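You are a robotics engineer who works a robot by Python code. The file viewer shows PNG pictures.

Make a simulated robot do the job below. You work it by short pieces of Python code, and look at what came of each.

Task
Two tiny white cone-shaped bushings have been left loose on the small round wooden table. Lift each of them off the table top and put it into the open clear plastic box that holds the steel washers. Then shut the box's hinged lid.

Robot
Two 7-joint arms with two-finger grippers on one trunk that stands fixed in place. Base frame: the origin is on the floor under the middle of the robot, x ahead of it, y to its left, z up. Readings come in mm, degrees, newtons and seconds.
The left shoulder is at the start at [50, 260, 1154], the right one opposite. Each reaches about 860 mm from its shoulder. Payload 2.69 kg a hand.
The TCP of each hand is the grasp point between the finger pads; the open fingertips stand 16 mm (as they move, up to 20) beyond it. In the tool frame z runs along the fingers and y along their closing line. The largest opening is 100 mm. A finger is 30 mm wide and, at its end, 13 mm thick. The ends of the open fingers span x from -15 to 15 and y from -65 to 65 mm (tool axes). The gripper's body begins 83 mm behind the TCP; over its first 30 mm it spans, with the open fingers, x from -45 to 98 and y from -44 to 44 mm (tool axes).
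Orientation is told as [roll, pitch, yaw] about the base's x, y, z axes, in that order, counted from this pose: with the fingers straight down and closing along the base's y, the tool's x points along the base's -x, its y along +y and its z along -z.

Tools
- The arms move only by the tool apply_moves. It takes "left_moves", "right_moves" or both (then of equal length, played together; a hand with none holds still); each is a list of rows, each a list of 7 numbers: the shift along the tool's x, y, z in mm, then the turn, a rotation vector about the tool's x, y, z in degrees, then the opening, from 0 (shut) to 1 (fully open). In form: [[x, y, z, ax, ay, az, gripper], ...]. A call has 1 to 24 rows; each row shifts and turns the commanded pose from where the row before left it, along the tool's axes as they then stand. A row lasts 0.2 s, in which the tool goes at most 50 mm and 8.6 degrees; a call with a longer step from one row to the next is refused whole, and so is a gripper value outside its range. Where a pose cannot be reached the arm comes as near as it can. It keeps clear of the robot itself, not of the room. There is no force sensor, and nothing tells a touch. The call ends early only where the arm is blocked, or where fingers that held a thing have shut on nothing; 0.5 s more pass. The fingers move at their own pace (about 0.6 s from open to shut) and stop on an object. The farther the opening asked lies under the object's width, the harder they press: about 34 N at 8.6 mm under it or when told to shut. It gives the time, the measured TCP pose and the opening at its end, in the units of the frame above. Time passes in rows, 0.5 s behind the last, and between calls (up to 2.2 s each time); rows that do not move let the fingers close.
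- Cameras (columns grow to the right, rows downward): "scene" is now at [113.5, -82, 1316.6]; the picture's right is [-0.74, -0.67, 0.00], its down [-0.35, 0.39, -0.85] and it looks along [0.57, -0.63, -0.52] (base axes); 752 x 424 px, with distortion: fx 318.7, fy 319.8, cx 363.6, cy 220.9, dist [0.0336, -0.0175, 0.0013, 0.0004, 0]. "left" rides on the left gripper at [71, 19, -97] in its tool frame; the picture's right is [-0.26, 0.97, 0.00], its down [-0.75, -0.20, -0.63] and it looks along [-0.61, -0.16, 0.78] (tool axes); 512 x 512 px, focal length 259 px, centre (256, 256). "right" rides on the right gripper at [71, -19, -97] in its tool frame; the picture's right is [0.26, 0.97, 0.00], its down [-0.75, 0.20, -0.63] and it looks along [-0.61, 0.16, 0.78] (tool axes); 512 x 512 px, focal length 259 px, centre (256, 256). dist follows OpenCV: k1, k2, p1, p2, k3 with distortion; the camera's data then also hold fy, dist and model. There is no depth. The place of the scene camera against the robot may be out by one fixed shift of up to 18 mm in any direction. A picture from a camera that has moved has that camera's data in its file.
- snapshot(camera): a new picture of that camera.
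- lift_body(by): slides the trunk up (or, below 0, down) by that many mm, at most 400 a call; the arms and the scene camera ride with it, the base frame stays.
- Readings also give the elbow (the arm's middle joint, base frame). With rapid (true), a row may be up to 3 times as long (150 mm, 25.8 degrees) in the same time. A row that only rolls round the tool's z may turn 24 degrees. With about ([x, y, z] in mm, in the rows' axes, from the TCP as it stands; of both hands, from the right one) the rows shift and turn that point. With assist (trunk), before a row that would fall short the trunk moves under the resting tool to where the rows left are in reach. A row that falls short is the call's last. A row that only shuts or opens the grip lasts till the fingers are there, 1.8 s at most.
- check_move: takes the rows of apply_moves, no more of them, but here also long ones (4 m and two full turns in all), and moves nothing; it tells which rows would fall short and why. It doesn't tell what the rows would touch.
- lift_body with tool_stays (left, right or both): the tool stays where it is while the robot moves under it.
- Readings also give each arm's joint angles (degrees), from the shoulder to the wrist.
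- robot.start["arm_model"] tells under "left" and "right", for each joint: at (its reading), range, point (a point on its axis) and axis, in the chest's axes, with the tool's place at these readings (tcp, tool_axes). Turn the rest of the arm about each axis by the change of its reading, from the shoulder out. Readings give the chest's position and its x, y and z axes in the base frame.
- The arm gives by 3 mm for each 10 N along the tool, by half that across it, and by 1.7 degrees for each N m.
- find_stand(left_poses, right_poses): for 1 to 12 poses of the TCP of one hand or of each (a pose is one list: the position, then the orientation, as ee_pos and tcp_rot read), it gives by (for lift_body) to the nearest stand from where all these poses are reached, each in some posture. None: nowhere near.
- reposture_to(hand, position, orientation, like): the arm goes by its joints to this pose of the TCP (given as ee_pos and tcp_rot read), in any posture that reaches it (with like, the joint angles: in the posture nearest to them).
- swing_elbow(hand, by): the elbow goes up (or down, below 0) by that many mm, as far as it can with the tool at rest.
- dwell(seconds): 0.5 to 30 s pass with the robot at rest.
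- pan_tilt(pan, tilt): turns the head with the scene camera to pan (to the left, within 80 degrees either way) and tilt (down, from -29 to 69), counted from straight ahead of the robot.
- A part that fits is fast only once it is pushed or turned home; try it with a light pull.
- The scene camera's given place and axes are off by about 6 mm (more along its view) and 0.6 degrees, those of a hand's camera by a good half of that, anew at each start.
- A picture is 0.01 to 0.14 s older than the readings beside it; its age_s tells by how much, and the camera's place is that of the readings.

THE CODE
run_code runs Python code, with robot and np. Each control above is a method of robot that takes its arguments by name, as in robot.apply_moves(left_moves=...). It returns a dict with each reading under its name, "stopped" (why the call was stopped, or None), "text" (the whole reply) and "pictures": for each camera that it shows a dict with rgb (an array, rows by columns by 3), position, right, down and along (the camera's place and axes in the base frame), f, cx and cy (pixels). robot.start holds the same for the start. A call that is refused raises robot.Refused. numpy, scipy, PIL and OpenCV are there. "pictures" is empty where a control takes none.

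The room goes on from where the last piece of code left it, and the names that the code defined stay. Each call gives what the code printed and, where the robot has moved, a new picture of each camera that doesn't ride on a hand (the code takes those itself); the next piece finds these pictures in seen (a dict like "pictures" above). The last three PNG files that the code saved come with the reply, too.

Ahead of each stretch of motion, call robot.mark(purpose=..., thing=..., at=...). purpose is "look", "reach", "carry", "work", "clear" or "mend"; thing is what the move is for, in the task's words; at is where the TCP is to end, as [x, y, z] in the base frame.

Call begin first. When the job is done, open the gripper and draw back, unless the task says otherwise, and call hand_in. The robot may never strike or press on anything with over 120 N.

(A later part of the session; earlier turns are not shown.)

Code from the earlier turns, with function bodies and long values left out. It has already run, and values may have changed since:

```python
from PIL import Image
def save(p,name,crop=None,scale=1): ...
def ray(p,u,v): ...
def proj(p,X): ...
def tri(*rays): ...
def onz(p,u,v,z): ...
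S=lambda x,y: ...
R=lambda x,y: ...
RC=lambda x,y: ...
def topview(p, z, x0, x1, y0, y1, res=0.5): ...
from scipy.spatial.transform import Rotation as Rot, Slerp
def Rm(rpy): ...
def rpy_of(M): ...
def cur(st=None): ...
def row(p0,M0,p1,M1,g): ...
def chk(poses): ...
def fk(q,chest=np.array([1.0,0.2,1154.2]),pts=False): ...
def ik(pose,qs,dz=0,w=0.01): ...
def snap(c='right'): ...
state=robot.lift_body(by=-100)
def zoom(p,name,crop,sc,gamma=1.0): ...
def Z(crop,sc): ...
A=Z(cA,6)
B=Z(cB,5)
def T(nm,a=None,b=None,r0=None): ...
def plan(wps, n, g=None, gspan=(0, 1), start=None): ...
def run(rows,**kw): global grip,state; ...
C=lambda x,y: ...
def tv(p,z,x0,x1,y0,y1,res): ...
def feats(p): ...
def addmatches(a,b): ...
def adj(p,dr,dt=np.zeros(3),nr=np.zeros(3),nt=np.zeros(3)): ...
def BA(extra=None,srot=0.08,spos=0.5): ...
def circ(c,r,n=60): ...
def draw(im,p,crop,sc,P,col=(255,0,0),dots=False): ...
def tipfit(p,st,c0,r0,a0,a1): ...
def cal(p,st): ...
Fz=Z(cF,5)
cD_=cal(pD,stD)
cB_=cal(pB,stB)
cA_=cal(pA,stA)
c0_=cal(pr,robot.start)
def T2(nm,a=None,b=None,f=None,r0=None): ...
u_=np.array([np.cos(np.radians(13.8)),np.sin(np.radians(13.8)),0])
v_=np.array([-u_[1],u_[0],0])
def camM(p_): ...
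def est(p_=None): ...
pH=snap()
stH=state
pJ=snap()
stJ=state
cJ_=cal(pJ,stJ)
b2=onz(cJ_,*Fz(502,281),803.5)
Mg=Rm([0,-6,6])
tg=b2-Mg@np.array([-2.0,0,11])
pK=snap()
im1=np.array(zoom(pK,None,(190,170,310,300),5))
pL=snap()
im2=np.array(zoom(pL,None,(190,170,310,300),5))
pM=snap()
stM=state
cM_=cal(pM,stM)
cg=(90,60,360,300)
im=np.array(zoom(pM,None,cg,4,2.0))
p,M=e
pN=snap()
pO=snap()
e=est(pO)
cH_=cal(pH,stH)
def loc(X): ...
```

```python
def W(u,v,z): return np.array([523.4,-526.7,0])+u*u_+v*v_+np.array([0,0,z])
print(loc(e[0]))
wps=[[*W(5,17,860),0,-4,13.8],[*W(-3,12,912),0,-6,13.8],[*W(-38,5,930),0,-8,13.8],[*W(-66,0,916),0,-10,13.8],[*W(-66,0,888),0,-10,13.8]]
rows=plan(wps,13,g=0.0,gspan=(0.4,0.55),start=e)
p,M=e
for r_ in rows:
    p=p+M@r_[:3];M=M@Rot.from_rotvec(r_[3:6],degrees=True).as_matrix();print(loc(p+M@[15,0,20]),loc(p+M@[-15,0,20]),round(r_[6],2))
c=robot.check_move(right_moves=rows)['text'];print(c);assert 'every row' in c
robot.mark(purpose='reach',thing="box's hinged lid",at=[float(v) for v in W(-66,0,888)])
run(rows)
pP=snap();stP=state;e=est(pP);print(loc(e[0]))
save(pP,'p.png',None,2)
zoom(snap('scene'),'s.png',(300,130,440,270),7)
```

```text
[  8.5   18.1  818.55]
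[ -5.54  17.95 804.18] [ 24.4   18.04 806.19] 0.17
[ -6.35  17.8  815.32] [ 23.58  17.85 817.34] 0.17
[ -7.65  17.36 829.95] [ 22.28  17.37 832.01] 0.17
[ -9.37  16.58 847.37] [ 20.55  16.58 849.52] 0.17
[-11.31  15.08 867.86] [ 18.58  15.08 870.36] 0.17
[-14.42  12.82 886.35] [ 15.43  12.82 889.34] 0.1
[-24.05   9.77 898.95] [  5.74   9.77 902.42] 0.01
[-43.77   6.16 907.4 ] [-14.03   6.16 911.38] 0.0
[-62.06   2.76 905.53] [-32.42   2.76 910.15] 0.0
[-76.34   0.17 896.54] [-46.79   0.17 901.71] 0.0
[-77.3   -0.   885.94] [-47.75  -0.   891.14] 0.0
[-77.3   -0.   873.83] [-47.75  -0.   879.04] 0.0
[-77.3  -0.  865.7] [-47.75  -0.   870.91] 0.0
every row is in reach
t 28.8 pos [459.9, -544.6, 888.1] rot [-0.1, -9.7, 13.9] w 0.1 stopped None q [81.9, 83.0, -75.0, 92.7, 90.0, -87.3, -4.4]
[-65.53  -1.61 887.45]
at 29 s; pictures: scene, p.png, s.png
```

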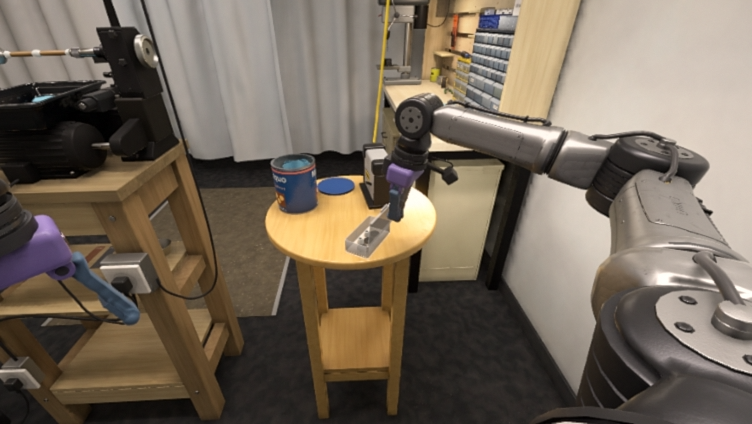

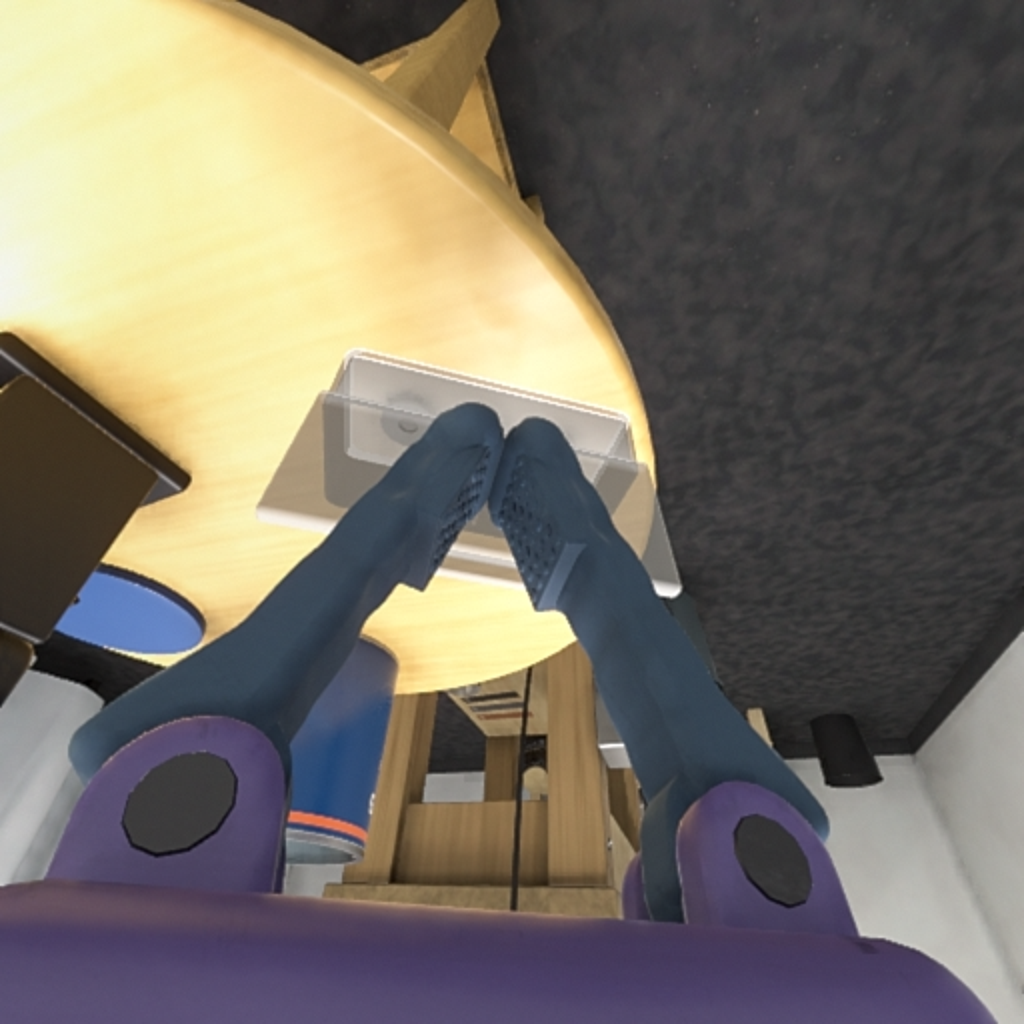

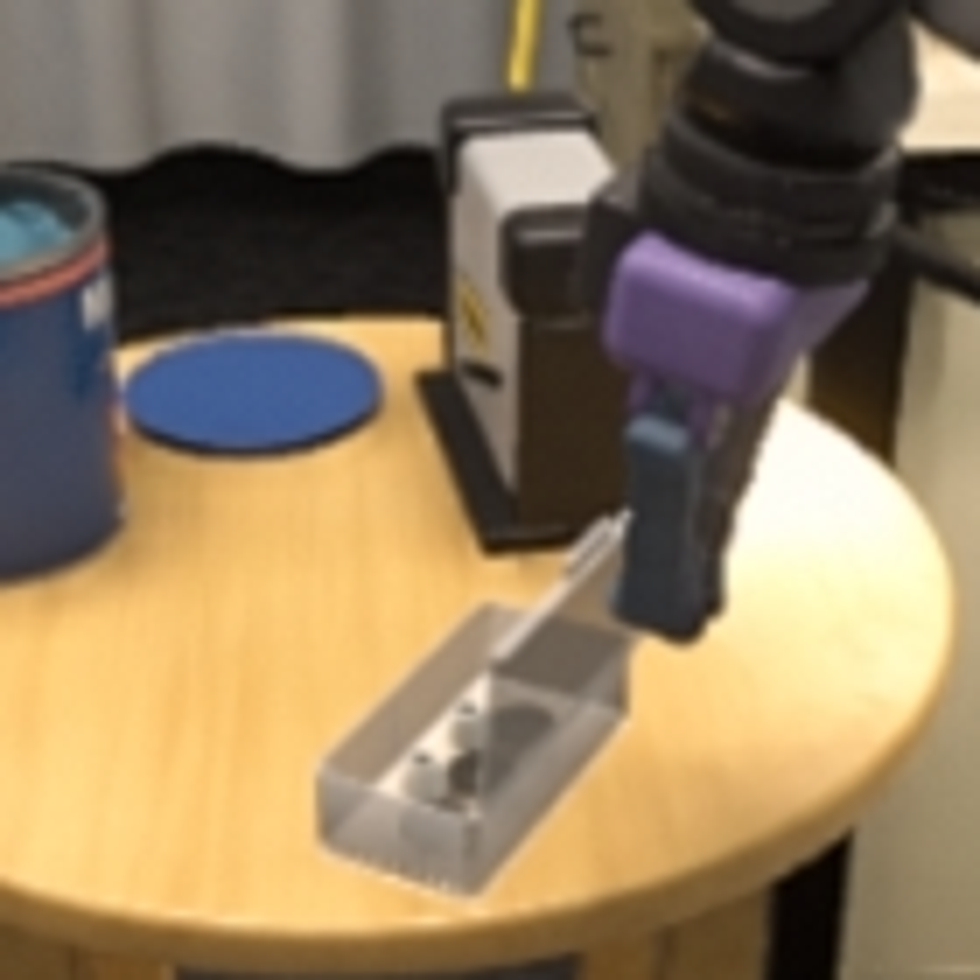

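```python
def arc(th,r=50,hu=-30.5,hz=825,off=11):
    t=np.radians(th);pitch=-4-6*min(th,94)/94
    S_=W(hu+r*np.cos(t)-off*np.sin(t),0,hz+r*np.sin(t)+off*np.cos(t))
    return [*(S_-Rm([0,pitch,13.8])@[-8,0,13]),0,pitch,13.8]
robot.mark(purpose='work',thing="box's hinged lid",at=[float(v) for v in arc(0)[:3]])
run(plan([arc(t) for t in (94,82,70,58,48)],8,start=e))
pQ=snap();stQ=state;e=est(pQ);print(loc(e[0]),loc(arc(48)[:3]))
save(pQ,'p.png',None,2)
zoom(snap('scene'),'s.png',(300,130,440,270),7)
```

```text
t 30.7 pos [509.5, -530.8, 882.8] rot [0.2, -7.1, 13.4] w 0.1 stopped None q [85.1, 72.4, -78.0, 81.8, 88.3, -90.0, -4.3]
[-14.5   -0.47 882.49] [-14.76  -0.   881.44]
at 31 s; pictures: scene, p.png, s.png
```

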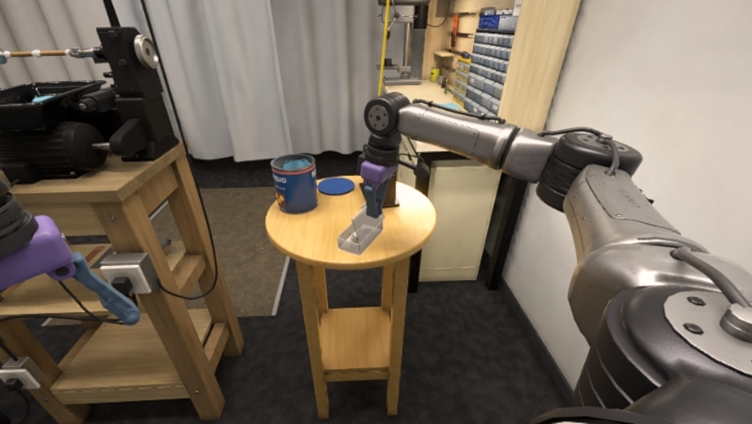

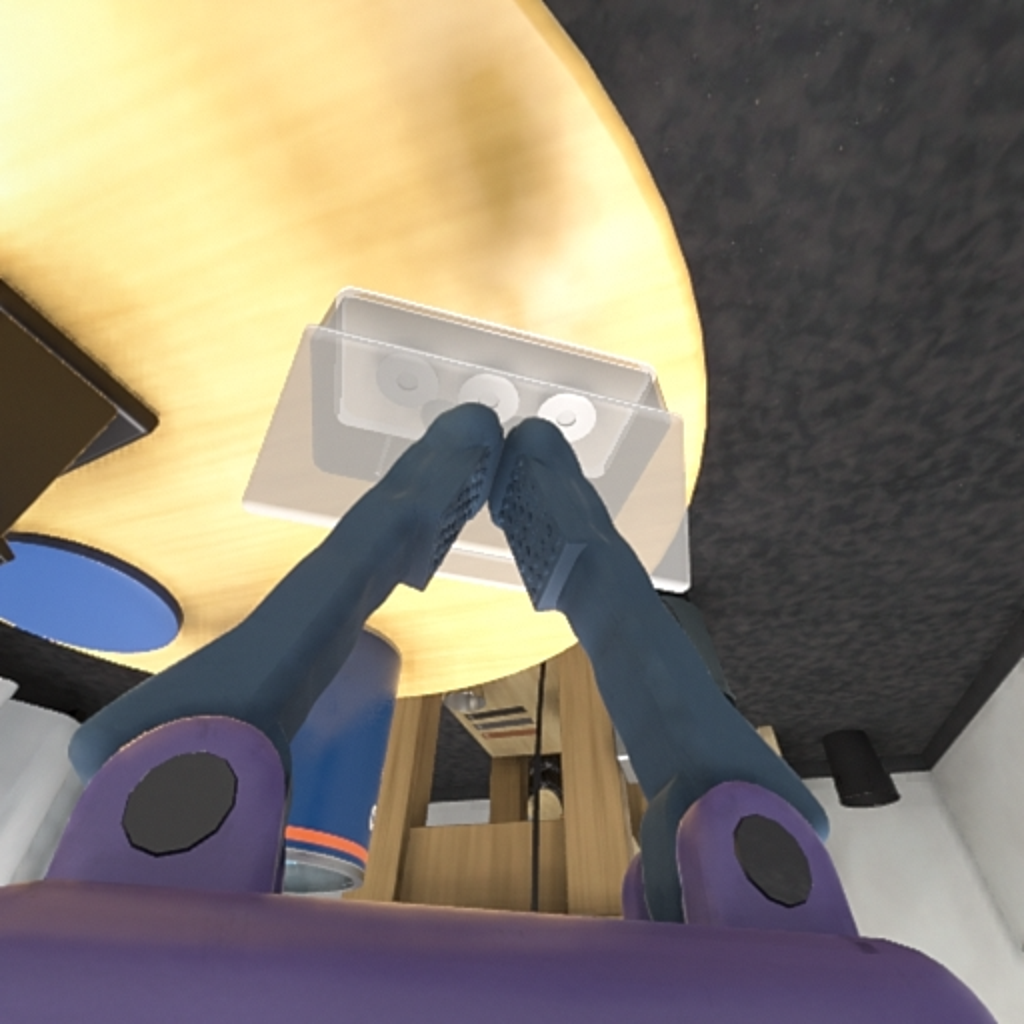

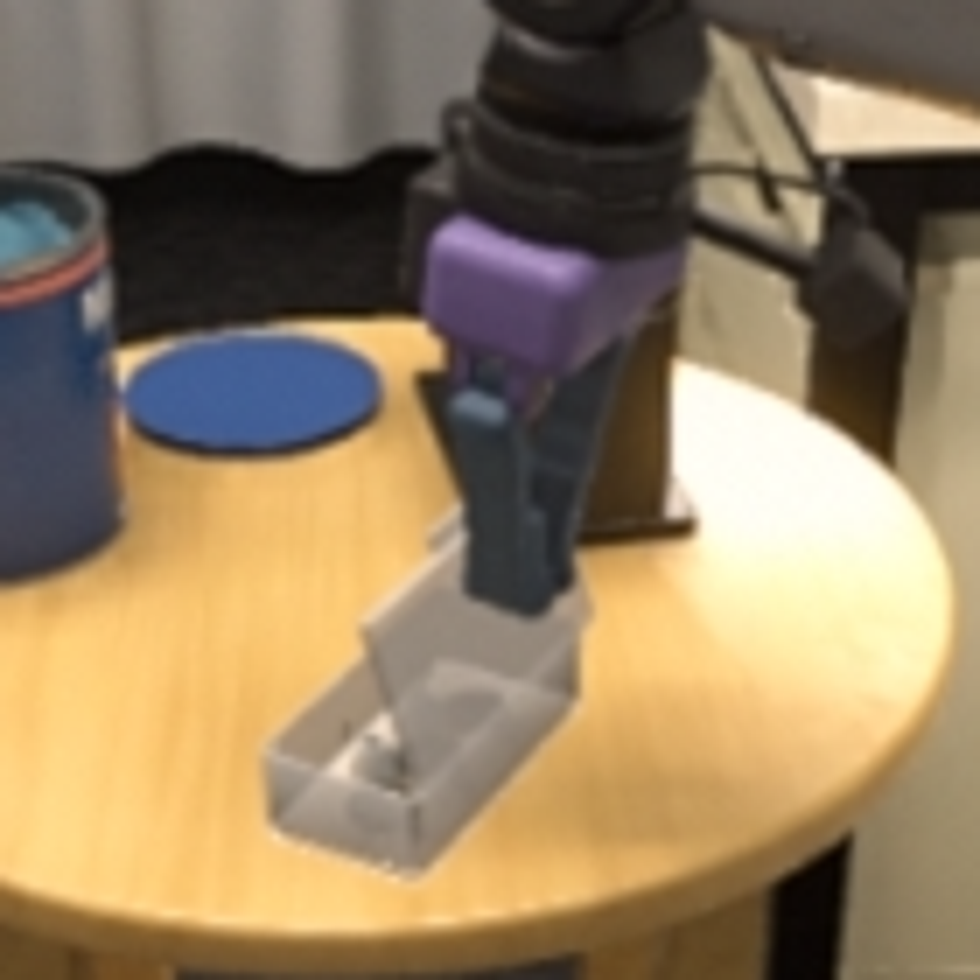

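```python
cP_=cal(pP,stP);cQ_=cal(pQ,stQ)
cq=(110,130,360,310)
zoom(pP,'p.png',cq,4,2);zoom(pQ,'q.png',cq,4,2)
for nm,c_,pts in (('P',cP_,[((352,349),792),((628,414),792),((321,392),828),((648,465),828)]),('Q',cQ_,[((345,287),792),((654,367),792),((307,325),828),((682,416),828)])):
    print(nm,[loc(onz(c_,*C(*q),z)) for q,z in pts])
for c_,a,b in ((cP_,(257,512),(682,590)),(cQ_,(243,503),(690,585))):
    for z in (875,880,885,890):
        l1,l2=loc(onz(c_,*C(*a),z)),loc(onz(c_,*C(*b),z));print(z,l1,l2,np.linalg.norm(l1-l2))
print('sphere',loc(e[0]+e[1]@[-8,0,13]))
```

```text
P [array([-27.74, -56.06, 792.  ]), array([-29.44,  59.05, 792.  ]), array([-33.05, -57.75, 828.  ]), array([-34.42,  60.7 , 828.  ])]
Q [array([ -9.34, -56.5 , 792.  ]), array([ -8.74,  58.56, 792.  ]), array([-12.91, -58.6 , 828.  ]), array([-12.47,  60.25, 828.  ])]
875 [-23.37 -62.75 875.  ] [-24.99  70.68 875.  ] 133.44192379004576
880 [-30.05 -60.33 880.  ] [-31.58  66.13 880.  ] 126.47202566300447
885 [-36.72 -57.92 885.  ] [-38.17  61.58 885.  ] 119.50212753596321
890 [-43.4 -55.5 890. ] [-44.77  57.03 890.  ] 112.53222940892184
875 [ 14.97 -62.15 875.  ] [ 15.36  66.98 875.  ] 129.1307240032308
880 [  9.09 -59.67 880.  ] [  9.46  62.65 880.  ] 122.3186291227929
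885 [  3.21 -57.18 885.  ] [  3.56  58.32 885.  ] 115.50653424235495
890 [ -2.67 -54.7  890.  ] [ -2.34  53.99 890.  ] 108.69443936191696
sphere [ -4.97  -0.48 870.57]
at 31 s; pictures: p.png, q.png
```

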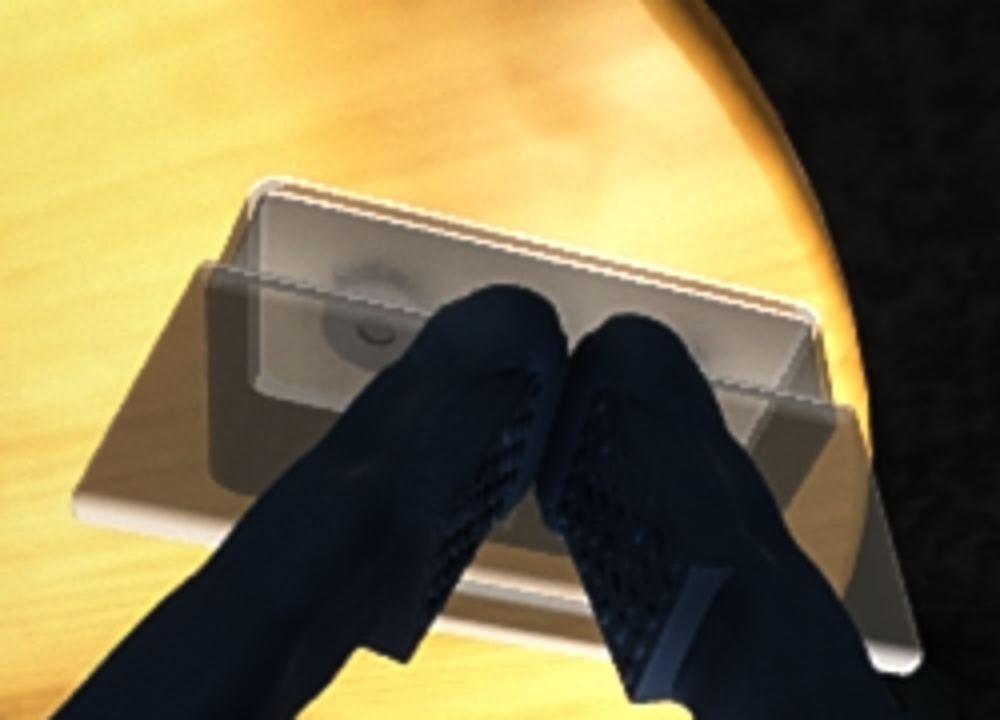

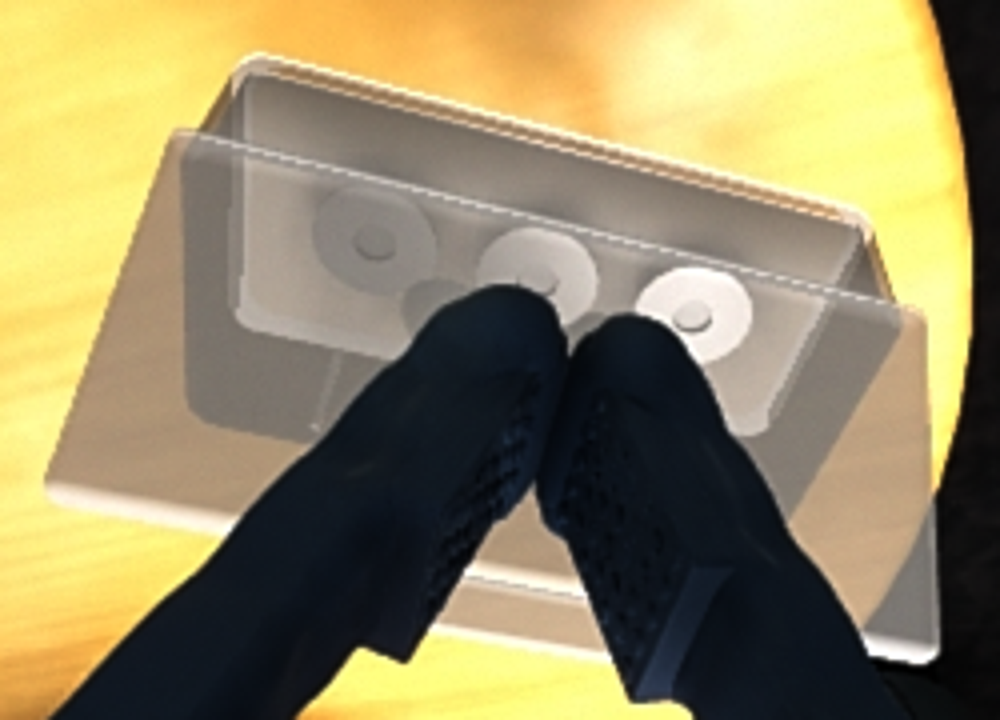

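```python
def arc2(th,r,pitch,hu=-11,hz=825,off=9.5):
    t=np.radians(th)
    S_=W(hu+r*np.cos(t)-off*np.sin(t),0,hz+r*np.sin(t)+off*np.cos(t))
    return [*(S_-Rm([0,pitch,13.8])@[-8,0,13]),0,pitch,13.8]
robot.mark(purpose='work',thing="box's hinged lid",at=[float(v) for v in arc2(0,42,4)[:3]])
wps=[arc2(60,43,-5.5),arc2(48,41.5,-3.5),arc2(36,41,-1.5),arc2(24,41,0.5)]
print([loc(w[:3]) for w in wps])
run(plan(wps,7,start=e))
pR=snap();stR=state;e=est(pR);print(loc(e[0]))
zoom(pR,'q.png',cq,4,2)
zoom(snap('scene'),'s.png',(300,130,440,270),7)
```

```text
[array([ -6.94,   0.  , 879.16]), array([  0.93,  -0.  , 874.68]), array([  8.25,  -0.  , 869.57]), array([ 14.71,  -0.  , 863.42])]
t 32.4 pos [537.6, -523.7, 863.9] rot [0.0, 0.0, 14.0] w 0.1 stopped None q [85.1, 62.7, -79.7, 70.4, 85.9, -94.8, -6.6]
[ 14.25  -0.16 862.93]
at 32 s; pictures: scene, q.png, s.png
```

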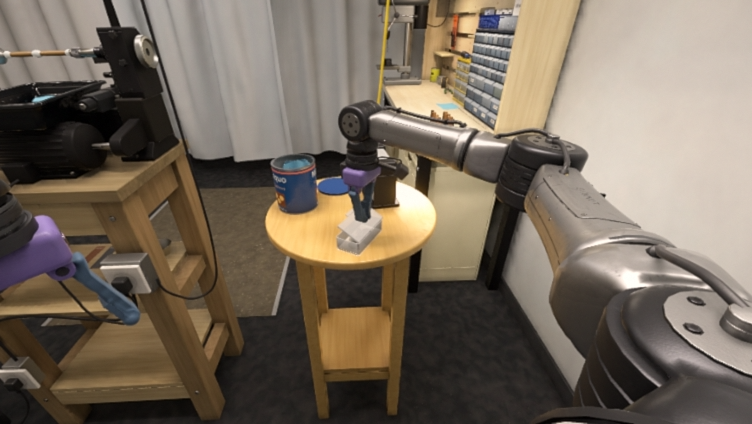

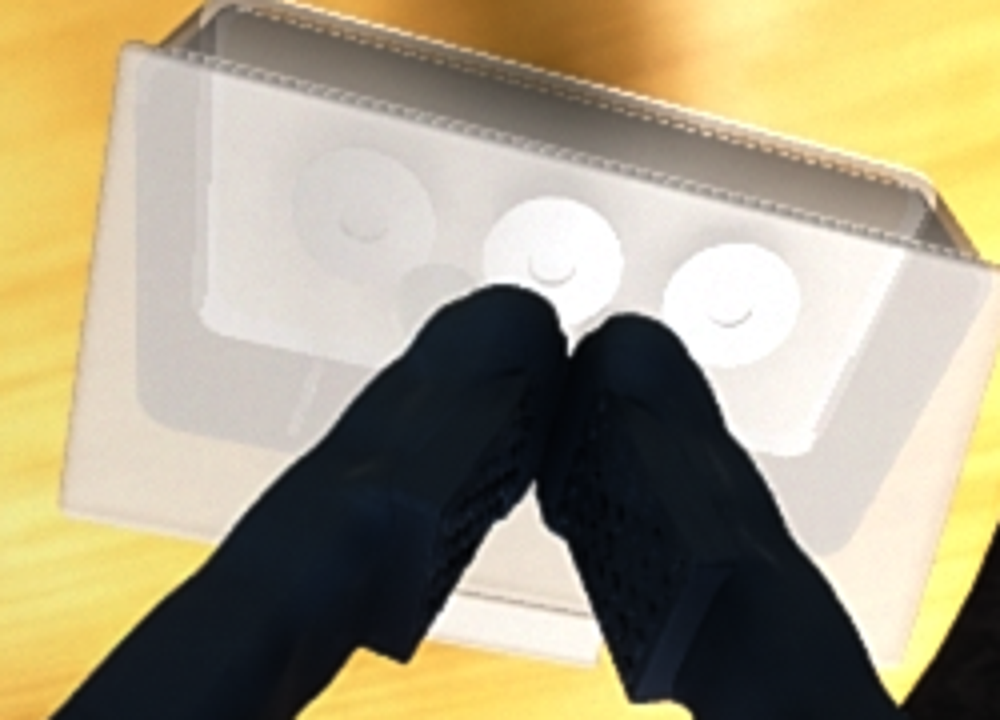

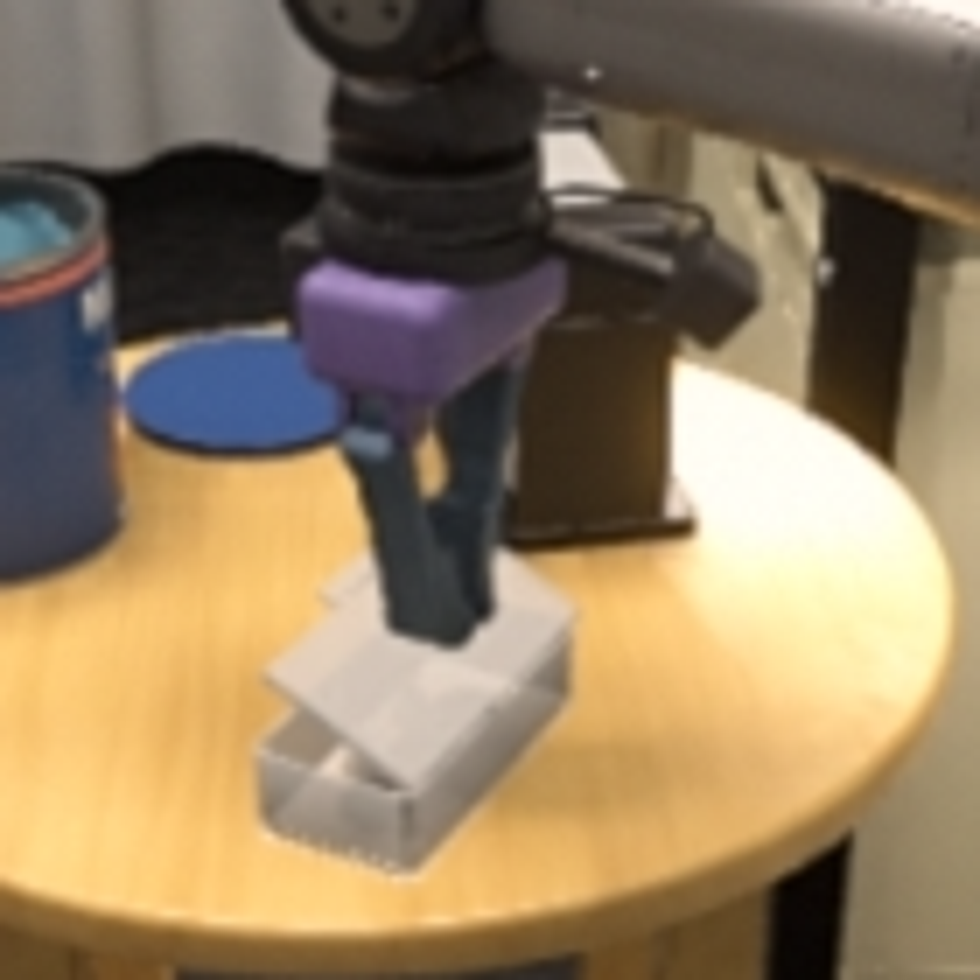

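```python
wl=arc2(0,39,4,hu=-8.5); wl[2]-=3
wps=[arc2(13,39,2.5,hu=-8.5),arc2(0,39,4,hu=-8.5),wl]
print([loc(w[:3]) for w in wps])
robot.mark(purpose='work',thing="box's hinged lid",at=[float(v) for v in wl[:3]])
run(plan(wps,6,start=e))
pS=snap();stS=state;e=est(pS);print(loc(e[0]))
cq2=(90,90,400,310)
zoom(pS,'q.png',cq2,3,2)
zoom(snap('scene'),'s.png',(320,195,400,265),12)
lS=snap('left');zoom(lS,'l.png',(0,220,130,400),5)
```

```text
[array([ 19.94,  -0.  , 856.37]), array([ 23.43,  -0.  , 848.03]), array([ 23.43,  -0.  , 845.03])]
t 33.9 pos [545.2, -521.5, 846.7] rot [-0.2, 4.0, 13.9] w 0.1 stopped None q [84.2, 58.2, -80.8, 64.4, 84.6, -96.5, -8.1]
[ 22.58  -0.39 845.94]
at 34 s; pictures: scene, q.png, s.png, l.png
```

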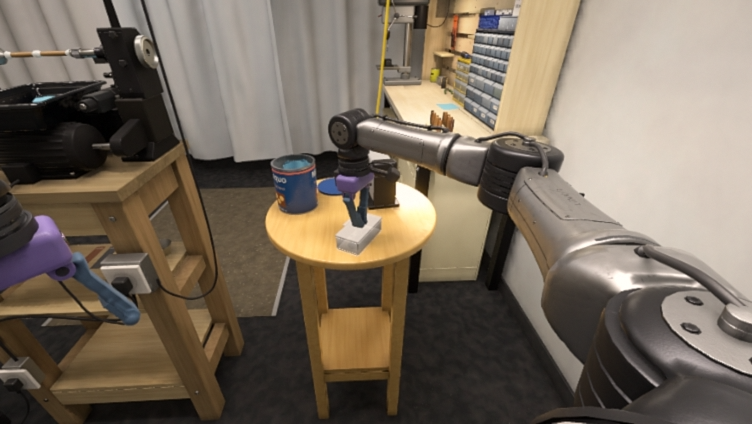

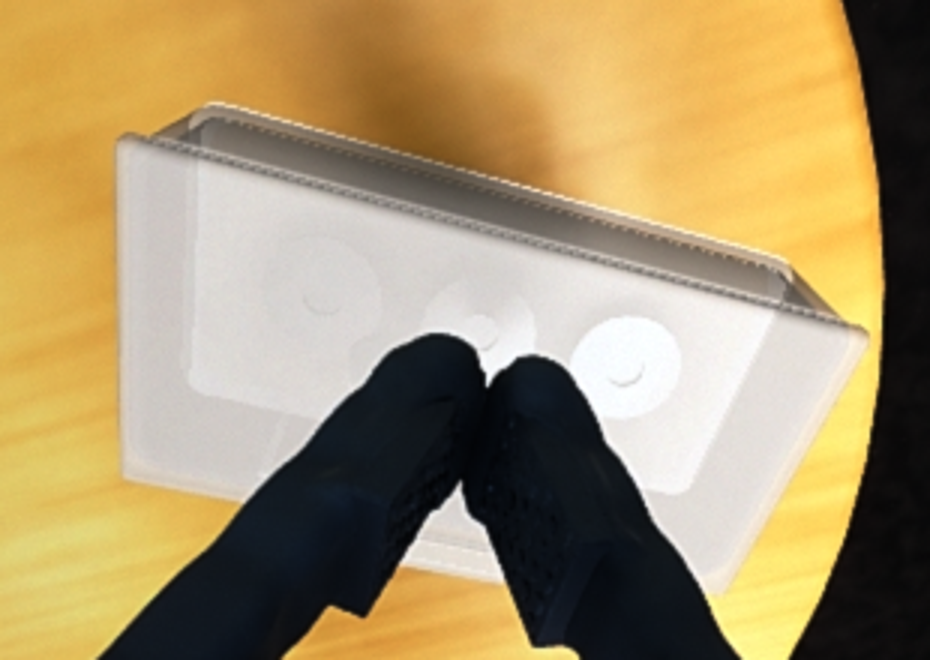

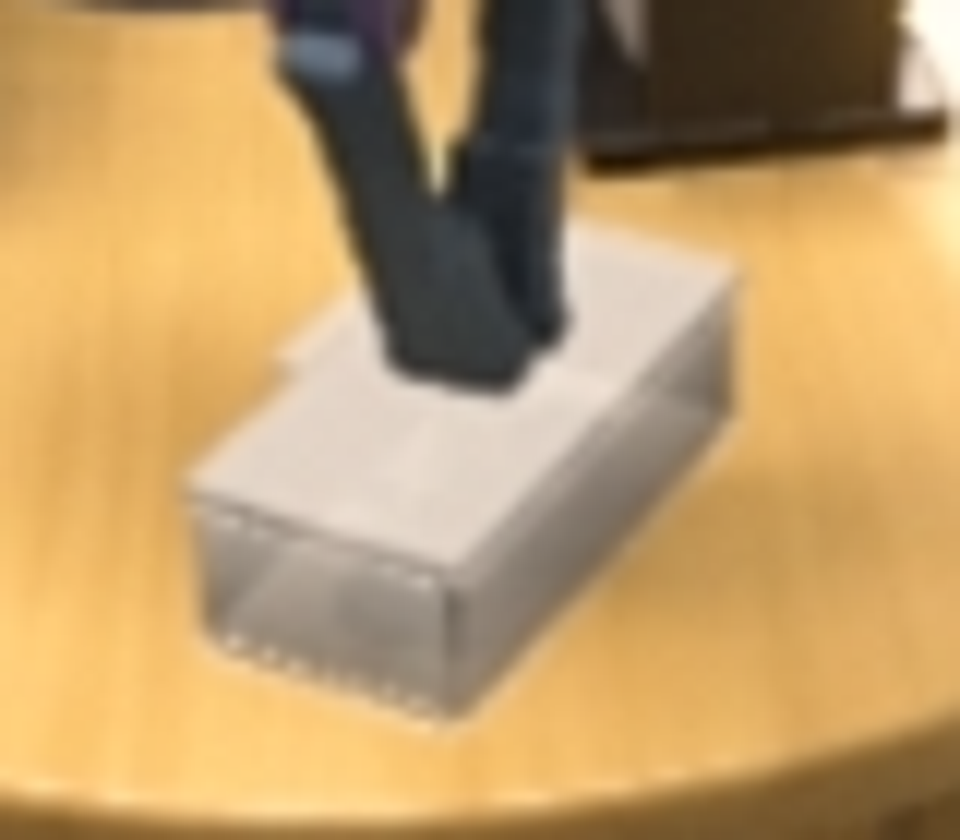

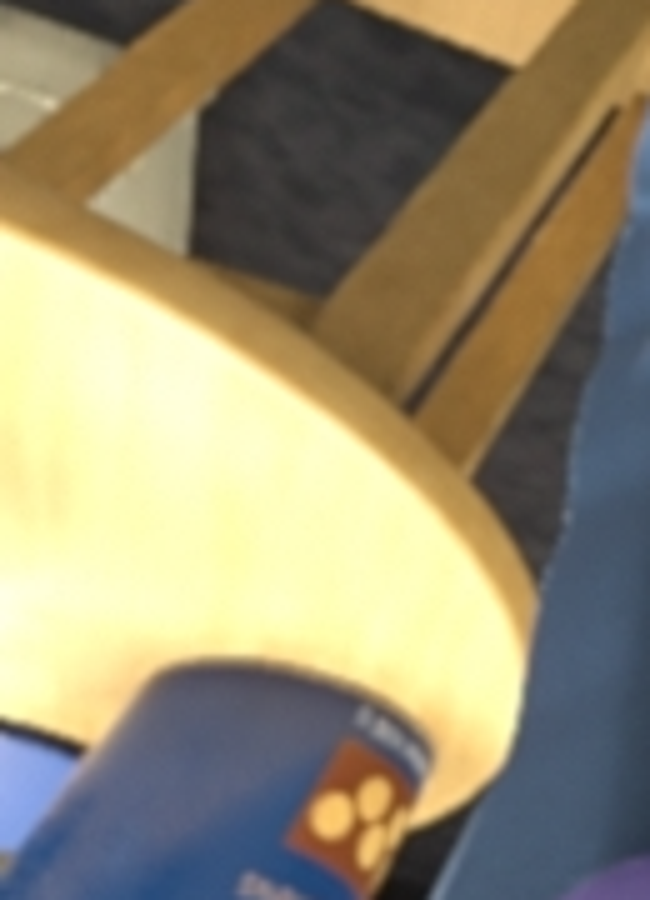

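```python
cS_=cal(pS,stS);Q2=Z(cq2,3)
for z in (825,827,829):
    P=[loc(onz(cS_,*Q2(*q),z)) for q in ((116,132),(872,330),(724,598),(121,479))]
    print(z,P,'hinge w',np.linalg.norm(P[0]-P[1]),'front w',np.linalg.norm(P[2]-P[3]))
a=np.array(zoom(pS,None,(120,120,200,270),6,3));b=np.array(zoom(pS,None,(300,160,390,310),6,3))
Image.fromarray(np.hstack([a,b])).save('q.png')
```

```text
825 [array([ -6.83, -60.61, 825.  ]), array([ -7.12,  61.12, 825.  ]), array([ 55.2 ,  62.27, 825.  ]), array([ 54.95, -60.77, 825.  ])] hinge w 121.73278143654466 front w 123.03891756048556
827 [array([ -7.39, -59.87, 827.  ]), array([ -7.68,  59.87, 827.  ]), array([ 53.63,  61.01, 827.  ]), array([ 53.38, -60.01, 827.  ])] hinge w 119.74042122858944 front w 121.02518025419418
829 [array([ -7.95, -59.12, 829.  ]), array([ -8.23,  58.63, 829.  ]), array([ 52.05,  59.75, 829.  ]), array([ 51.8 , -59.26, 829.  ])] hinge w 117.74806102063435 front w 119.01144294790281
at 34 s; pictures: q.png
```

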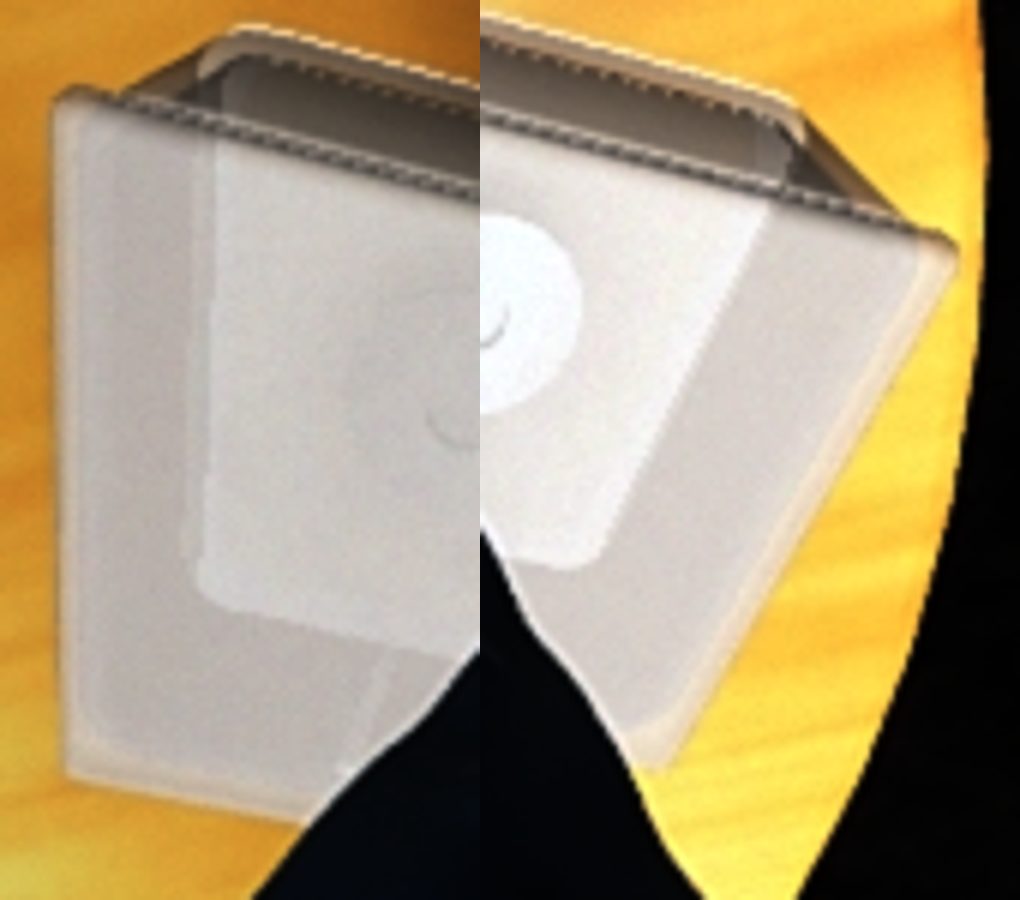

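```python
robot.mark(purpose='work',thing="box's hinged lid",at=[float(v) for v in (e[0]-[0,0,2.5])])
d=e[1].T@[0,0,-1.25]
run([[*map(float,d),0,0,0,0.0]]*2)
pT=snap();stT=state;e=est(pT);print(loc(e[0]))
zoom(pT,'q.png',cq2,3,2)
zoom(snap('scene'),'s.png',(320,195,400,265),12)
```

```text
t 34.4 pos [545.3, -521.5, 846.5] rot [-0.2, 4.0, 13.9] w 0.1 stopped None q [84.2, 58.2, -80.8, 64.5, 84.6, -96.4, -8.1]
[ 22.56  -0.39 845.72]
at 34 s; pictures: scene, q.png, s.png
```

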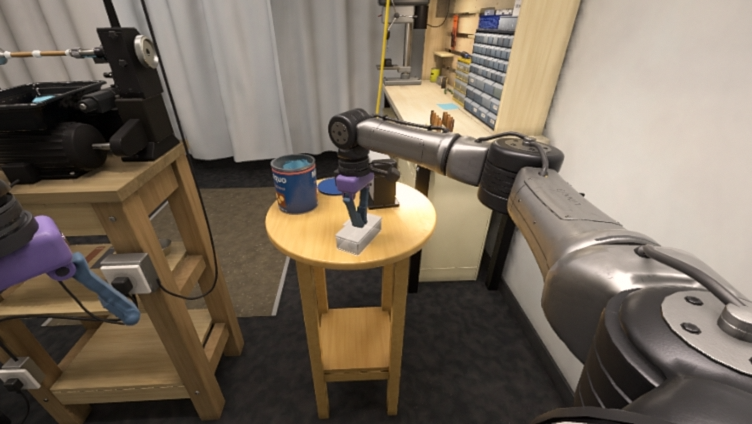

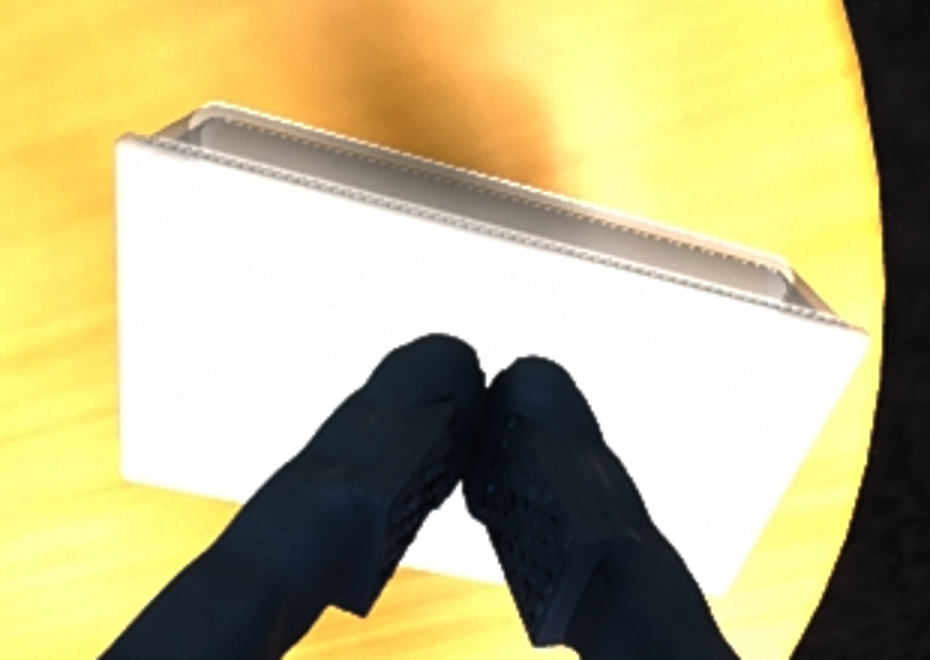

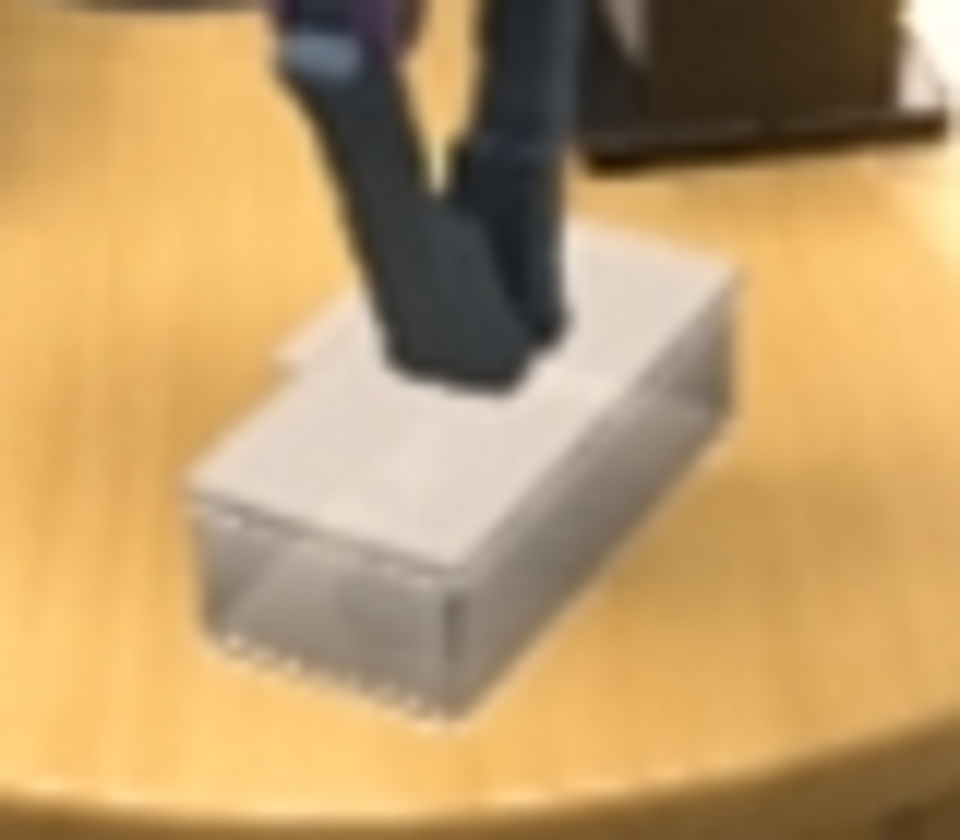

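```python
rows=plan([[*(e[0]+[-3,2,35]),0,3,13],[485,-470,975,0,0,10]],8,g=1.0,gspan=(0.35,0.9),start=e)
robot.mark(purpose='clear',thing="box's hinged lid",at=[485,-470,975])
run(rows)
pU=snap();stU=state;cU_=cal(pU,stU)
cu=(90,130,290,290)
zoom(pU,'q.png',cu,5,2.5);save(pU,'u.png',None,2)
zoom(snap('scene'),'s.png',(320,195,400,265),12)
```

```text
t 36.4 pos [483.8, -468.6, 972.3] rot [0.0, 0.4, 9.9] w 99.5 stopped None q [94.3, 66.8, -74.6, 86.9, 90.8, -109.7, 10.6]
at 36 s; pictures: scene, q.png, u.png, s.png
```

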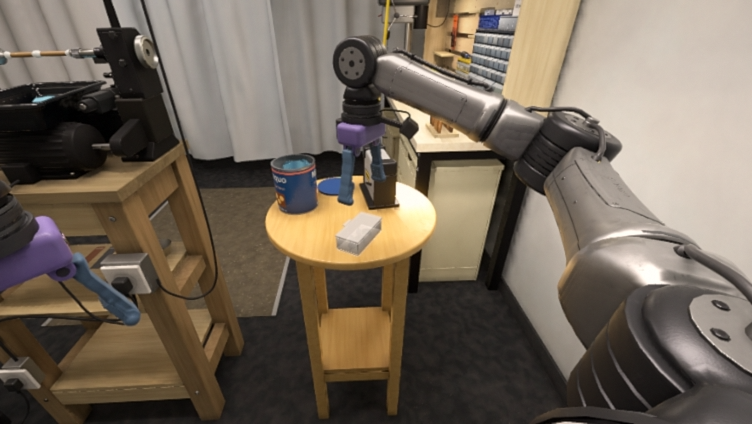

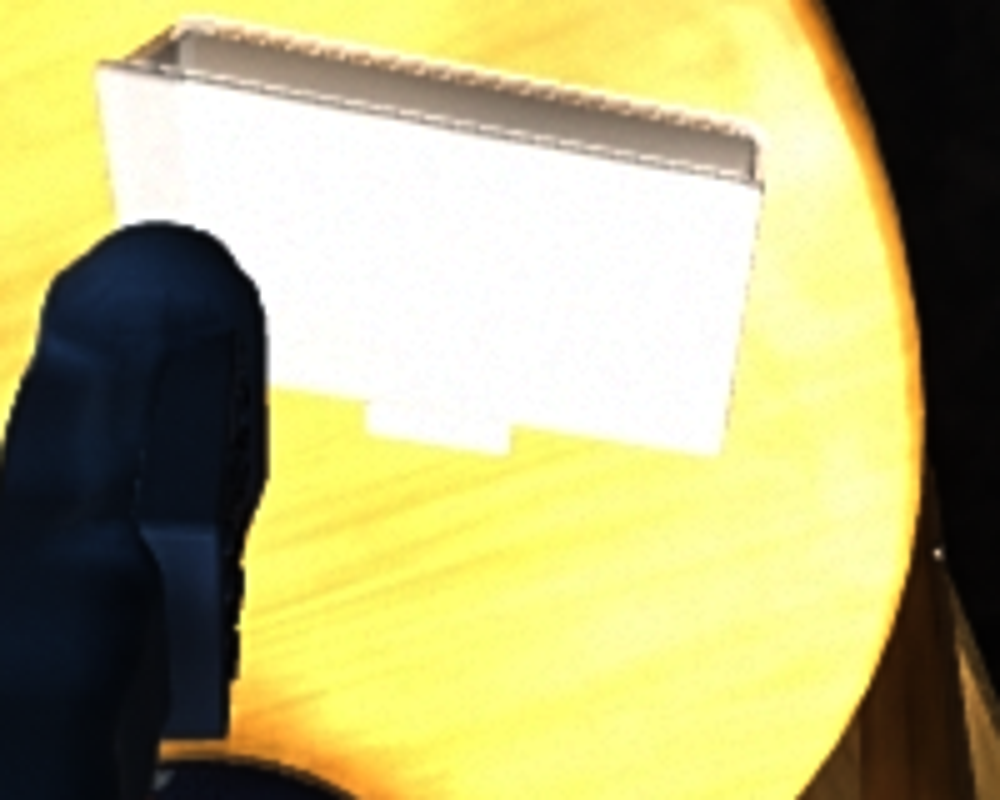

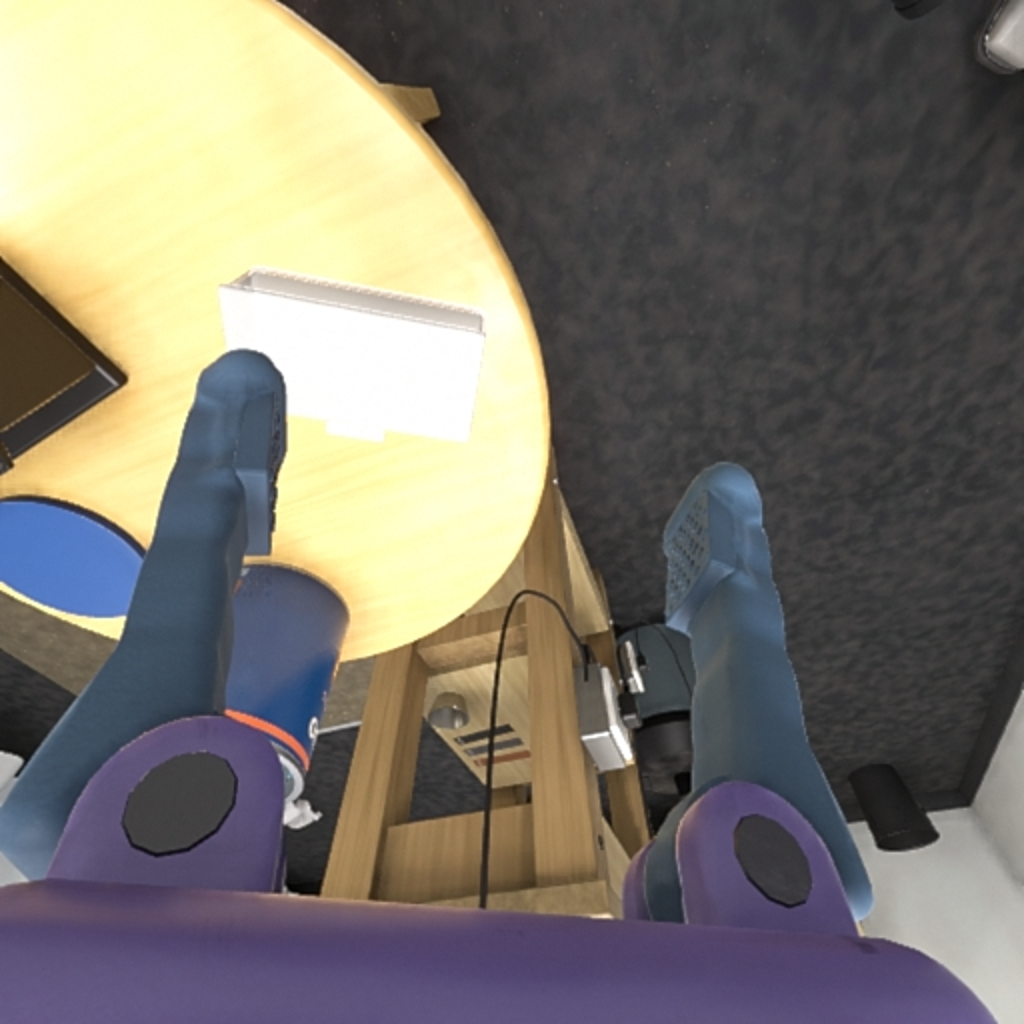

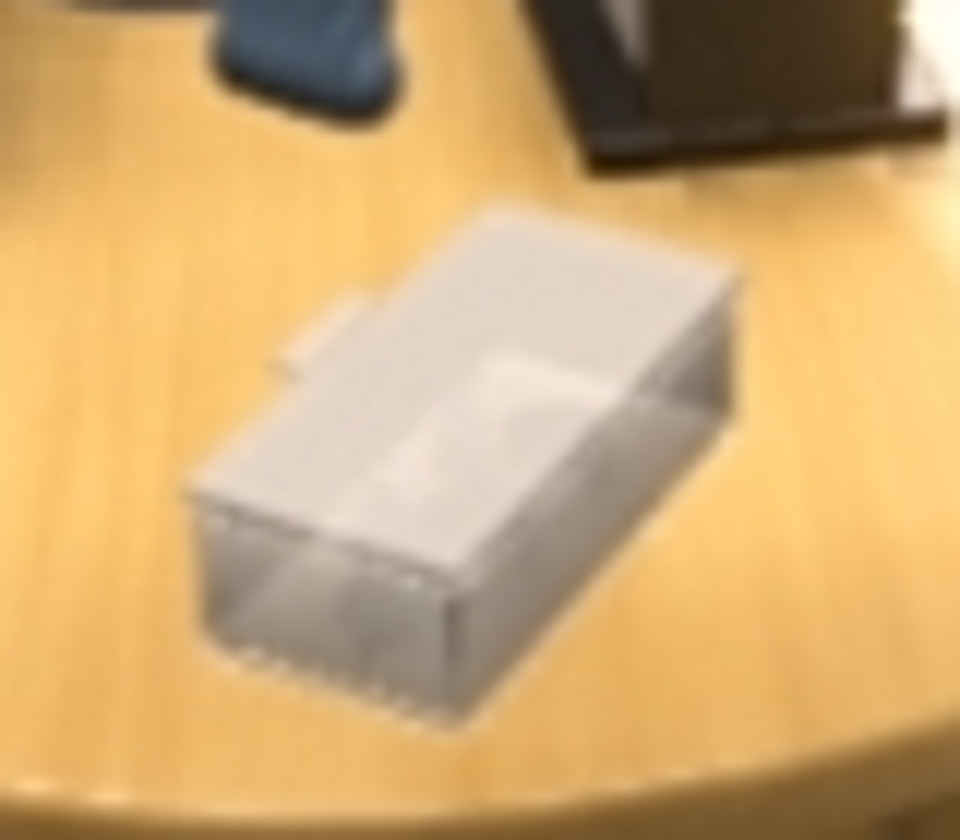

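```python
U=Z(cu,5)
for nm,a,b in (('hinge l',(95,62),(116,132)),('hinge r',(766,183),(872,330)),('front r',(719,457),(724,598))):
    X,er=tri(ray(cU_,*U(*a)),ray(cS_,*Q2(*b)));print(nm,loc(X),er,loc(onz(cU_,*U(*a),827)))
```

```text
hinge l [ -8.65 -57.04 833.33] [0.7, 0.7] [ -5.83 -59.57 827.  ]
hinge r [ -6.81  60.8  825.8 ] [0.5, 0.5] [ -6.7   60.84 827.  ]
front r [ 53.06  60.23 828.28] [0.4, 0.4] [ 54.25  60.17 827.  ]
at 36 s; pictures: none, as the robot has not moved
```

Request:
hand_in()

```text
Handed in.
```

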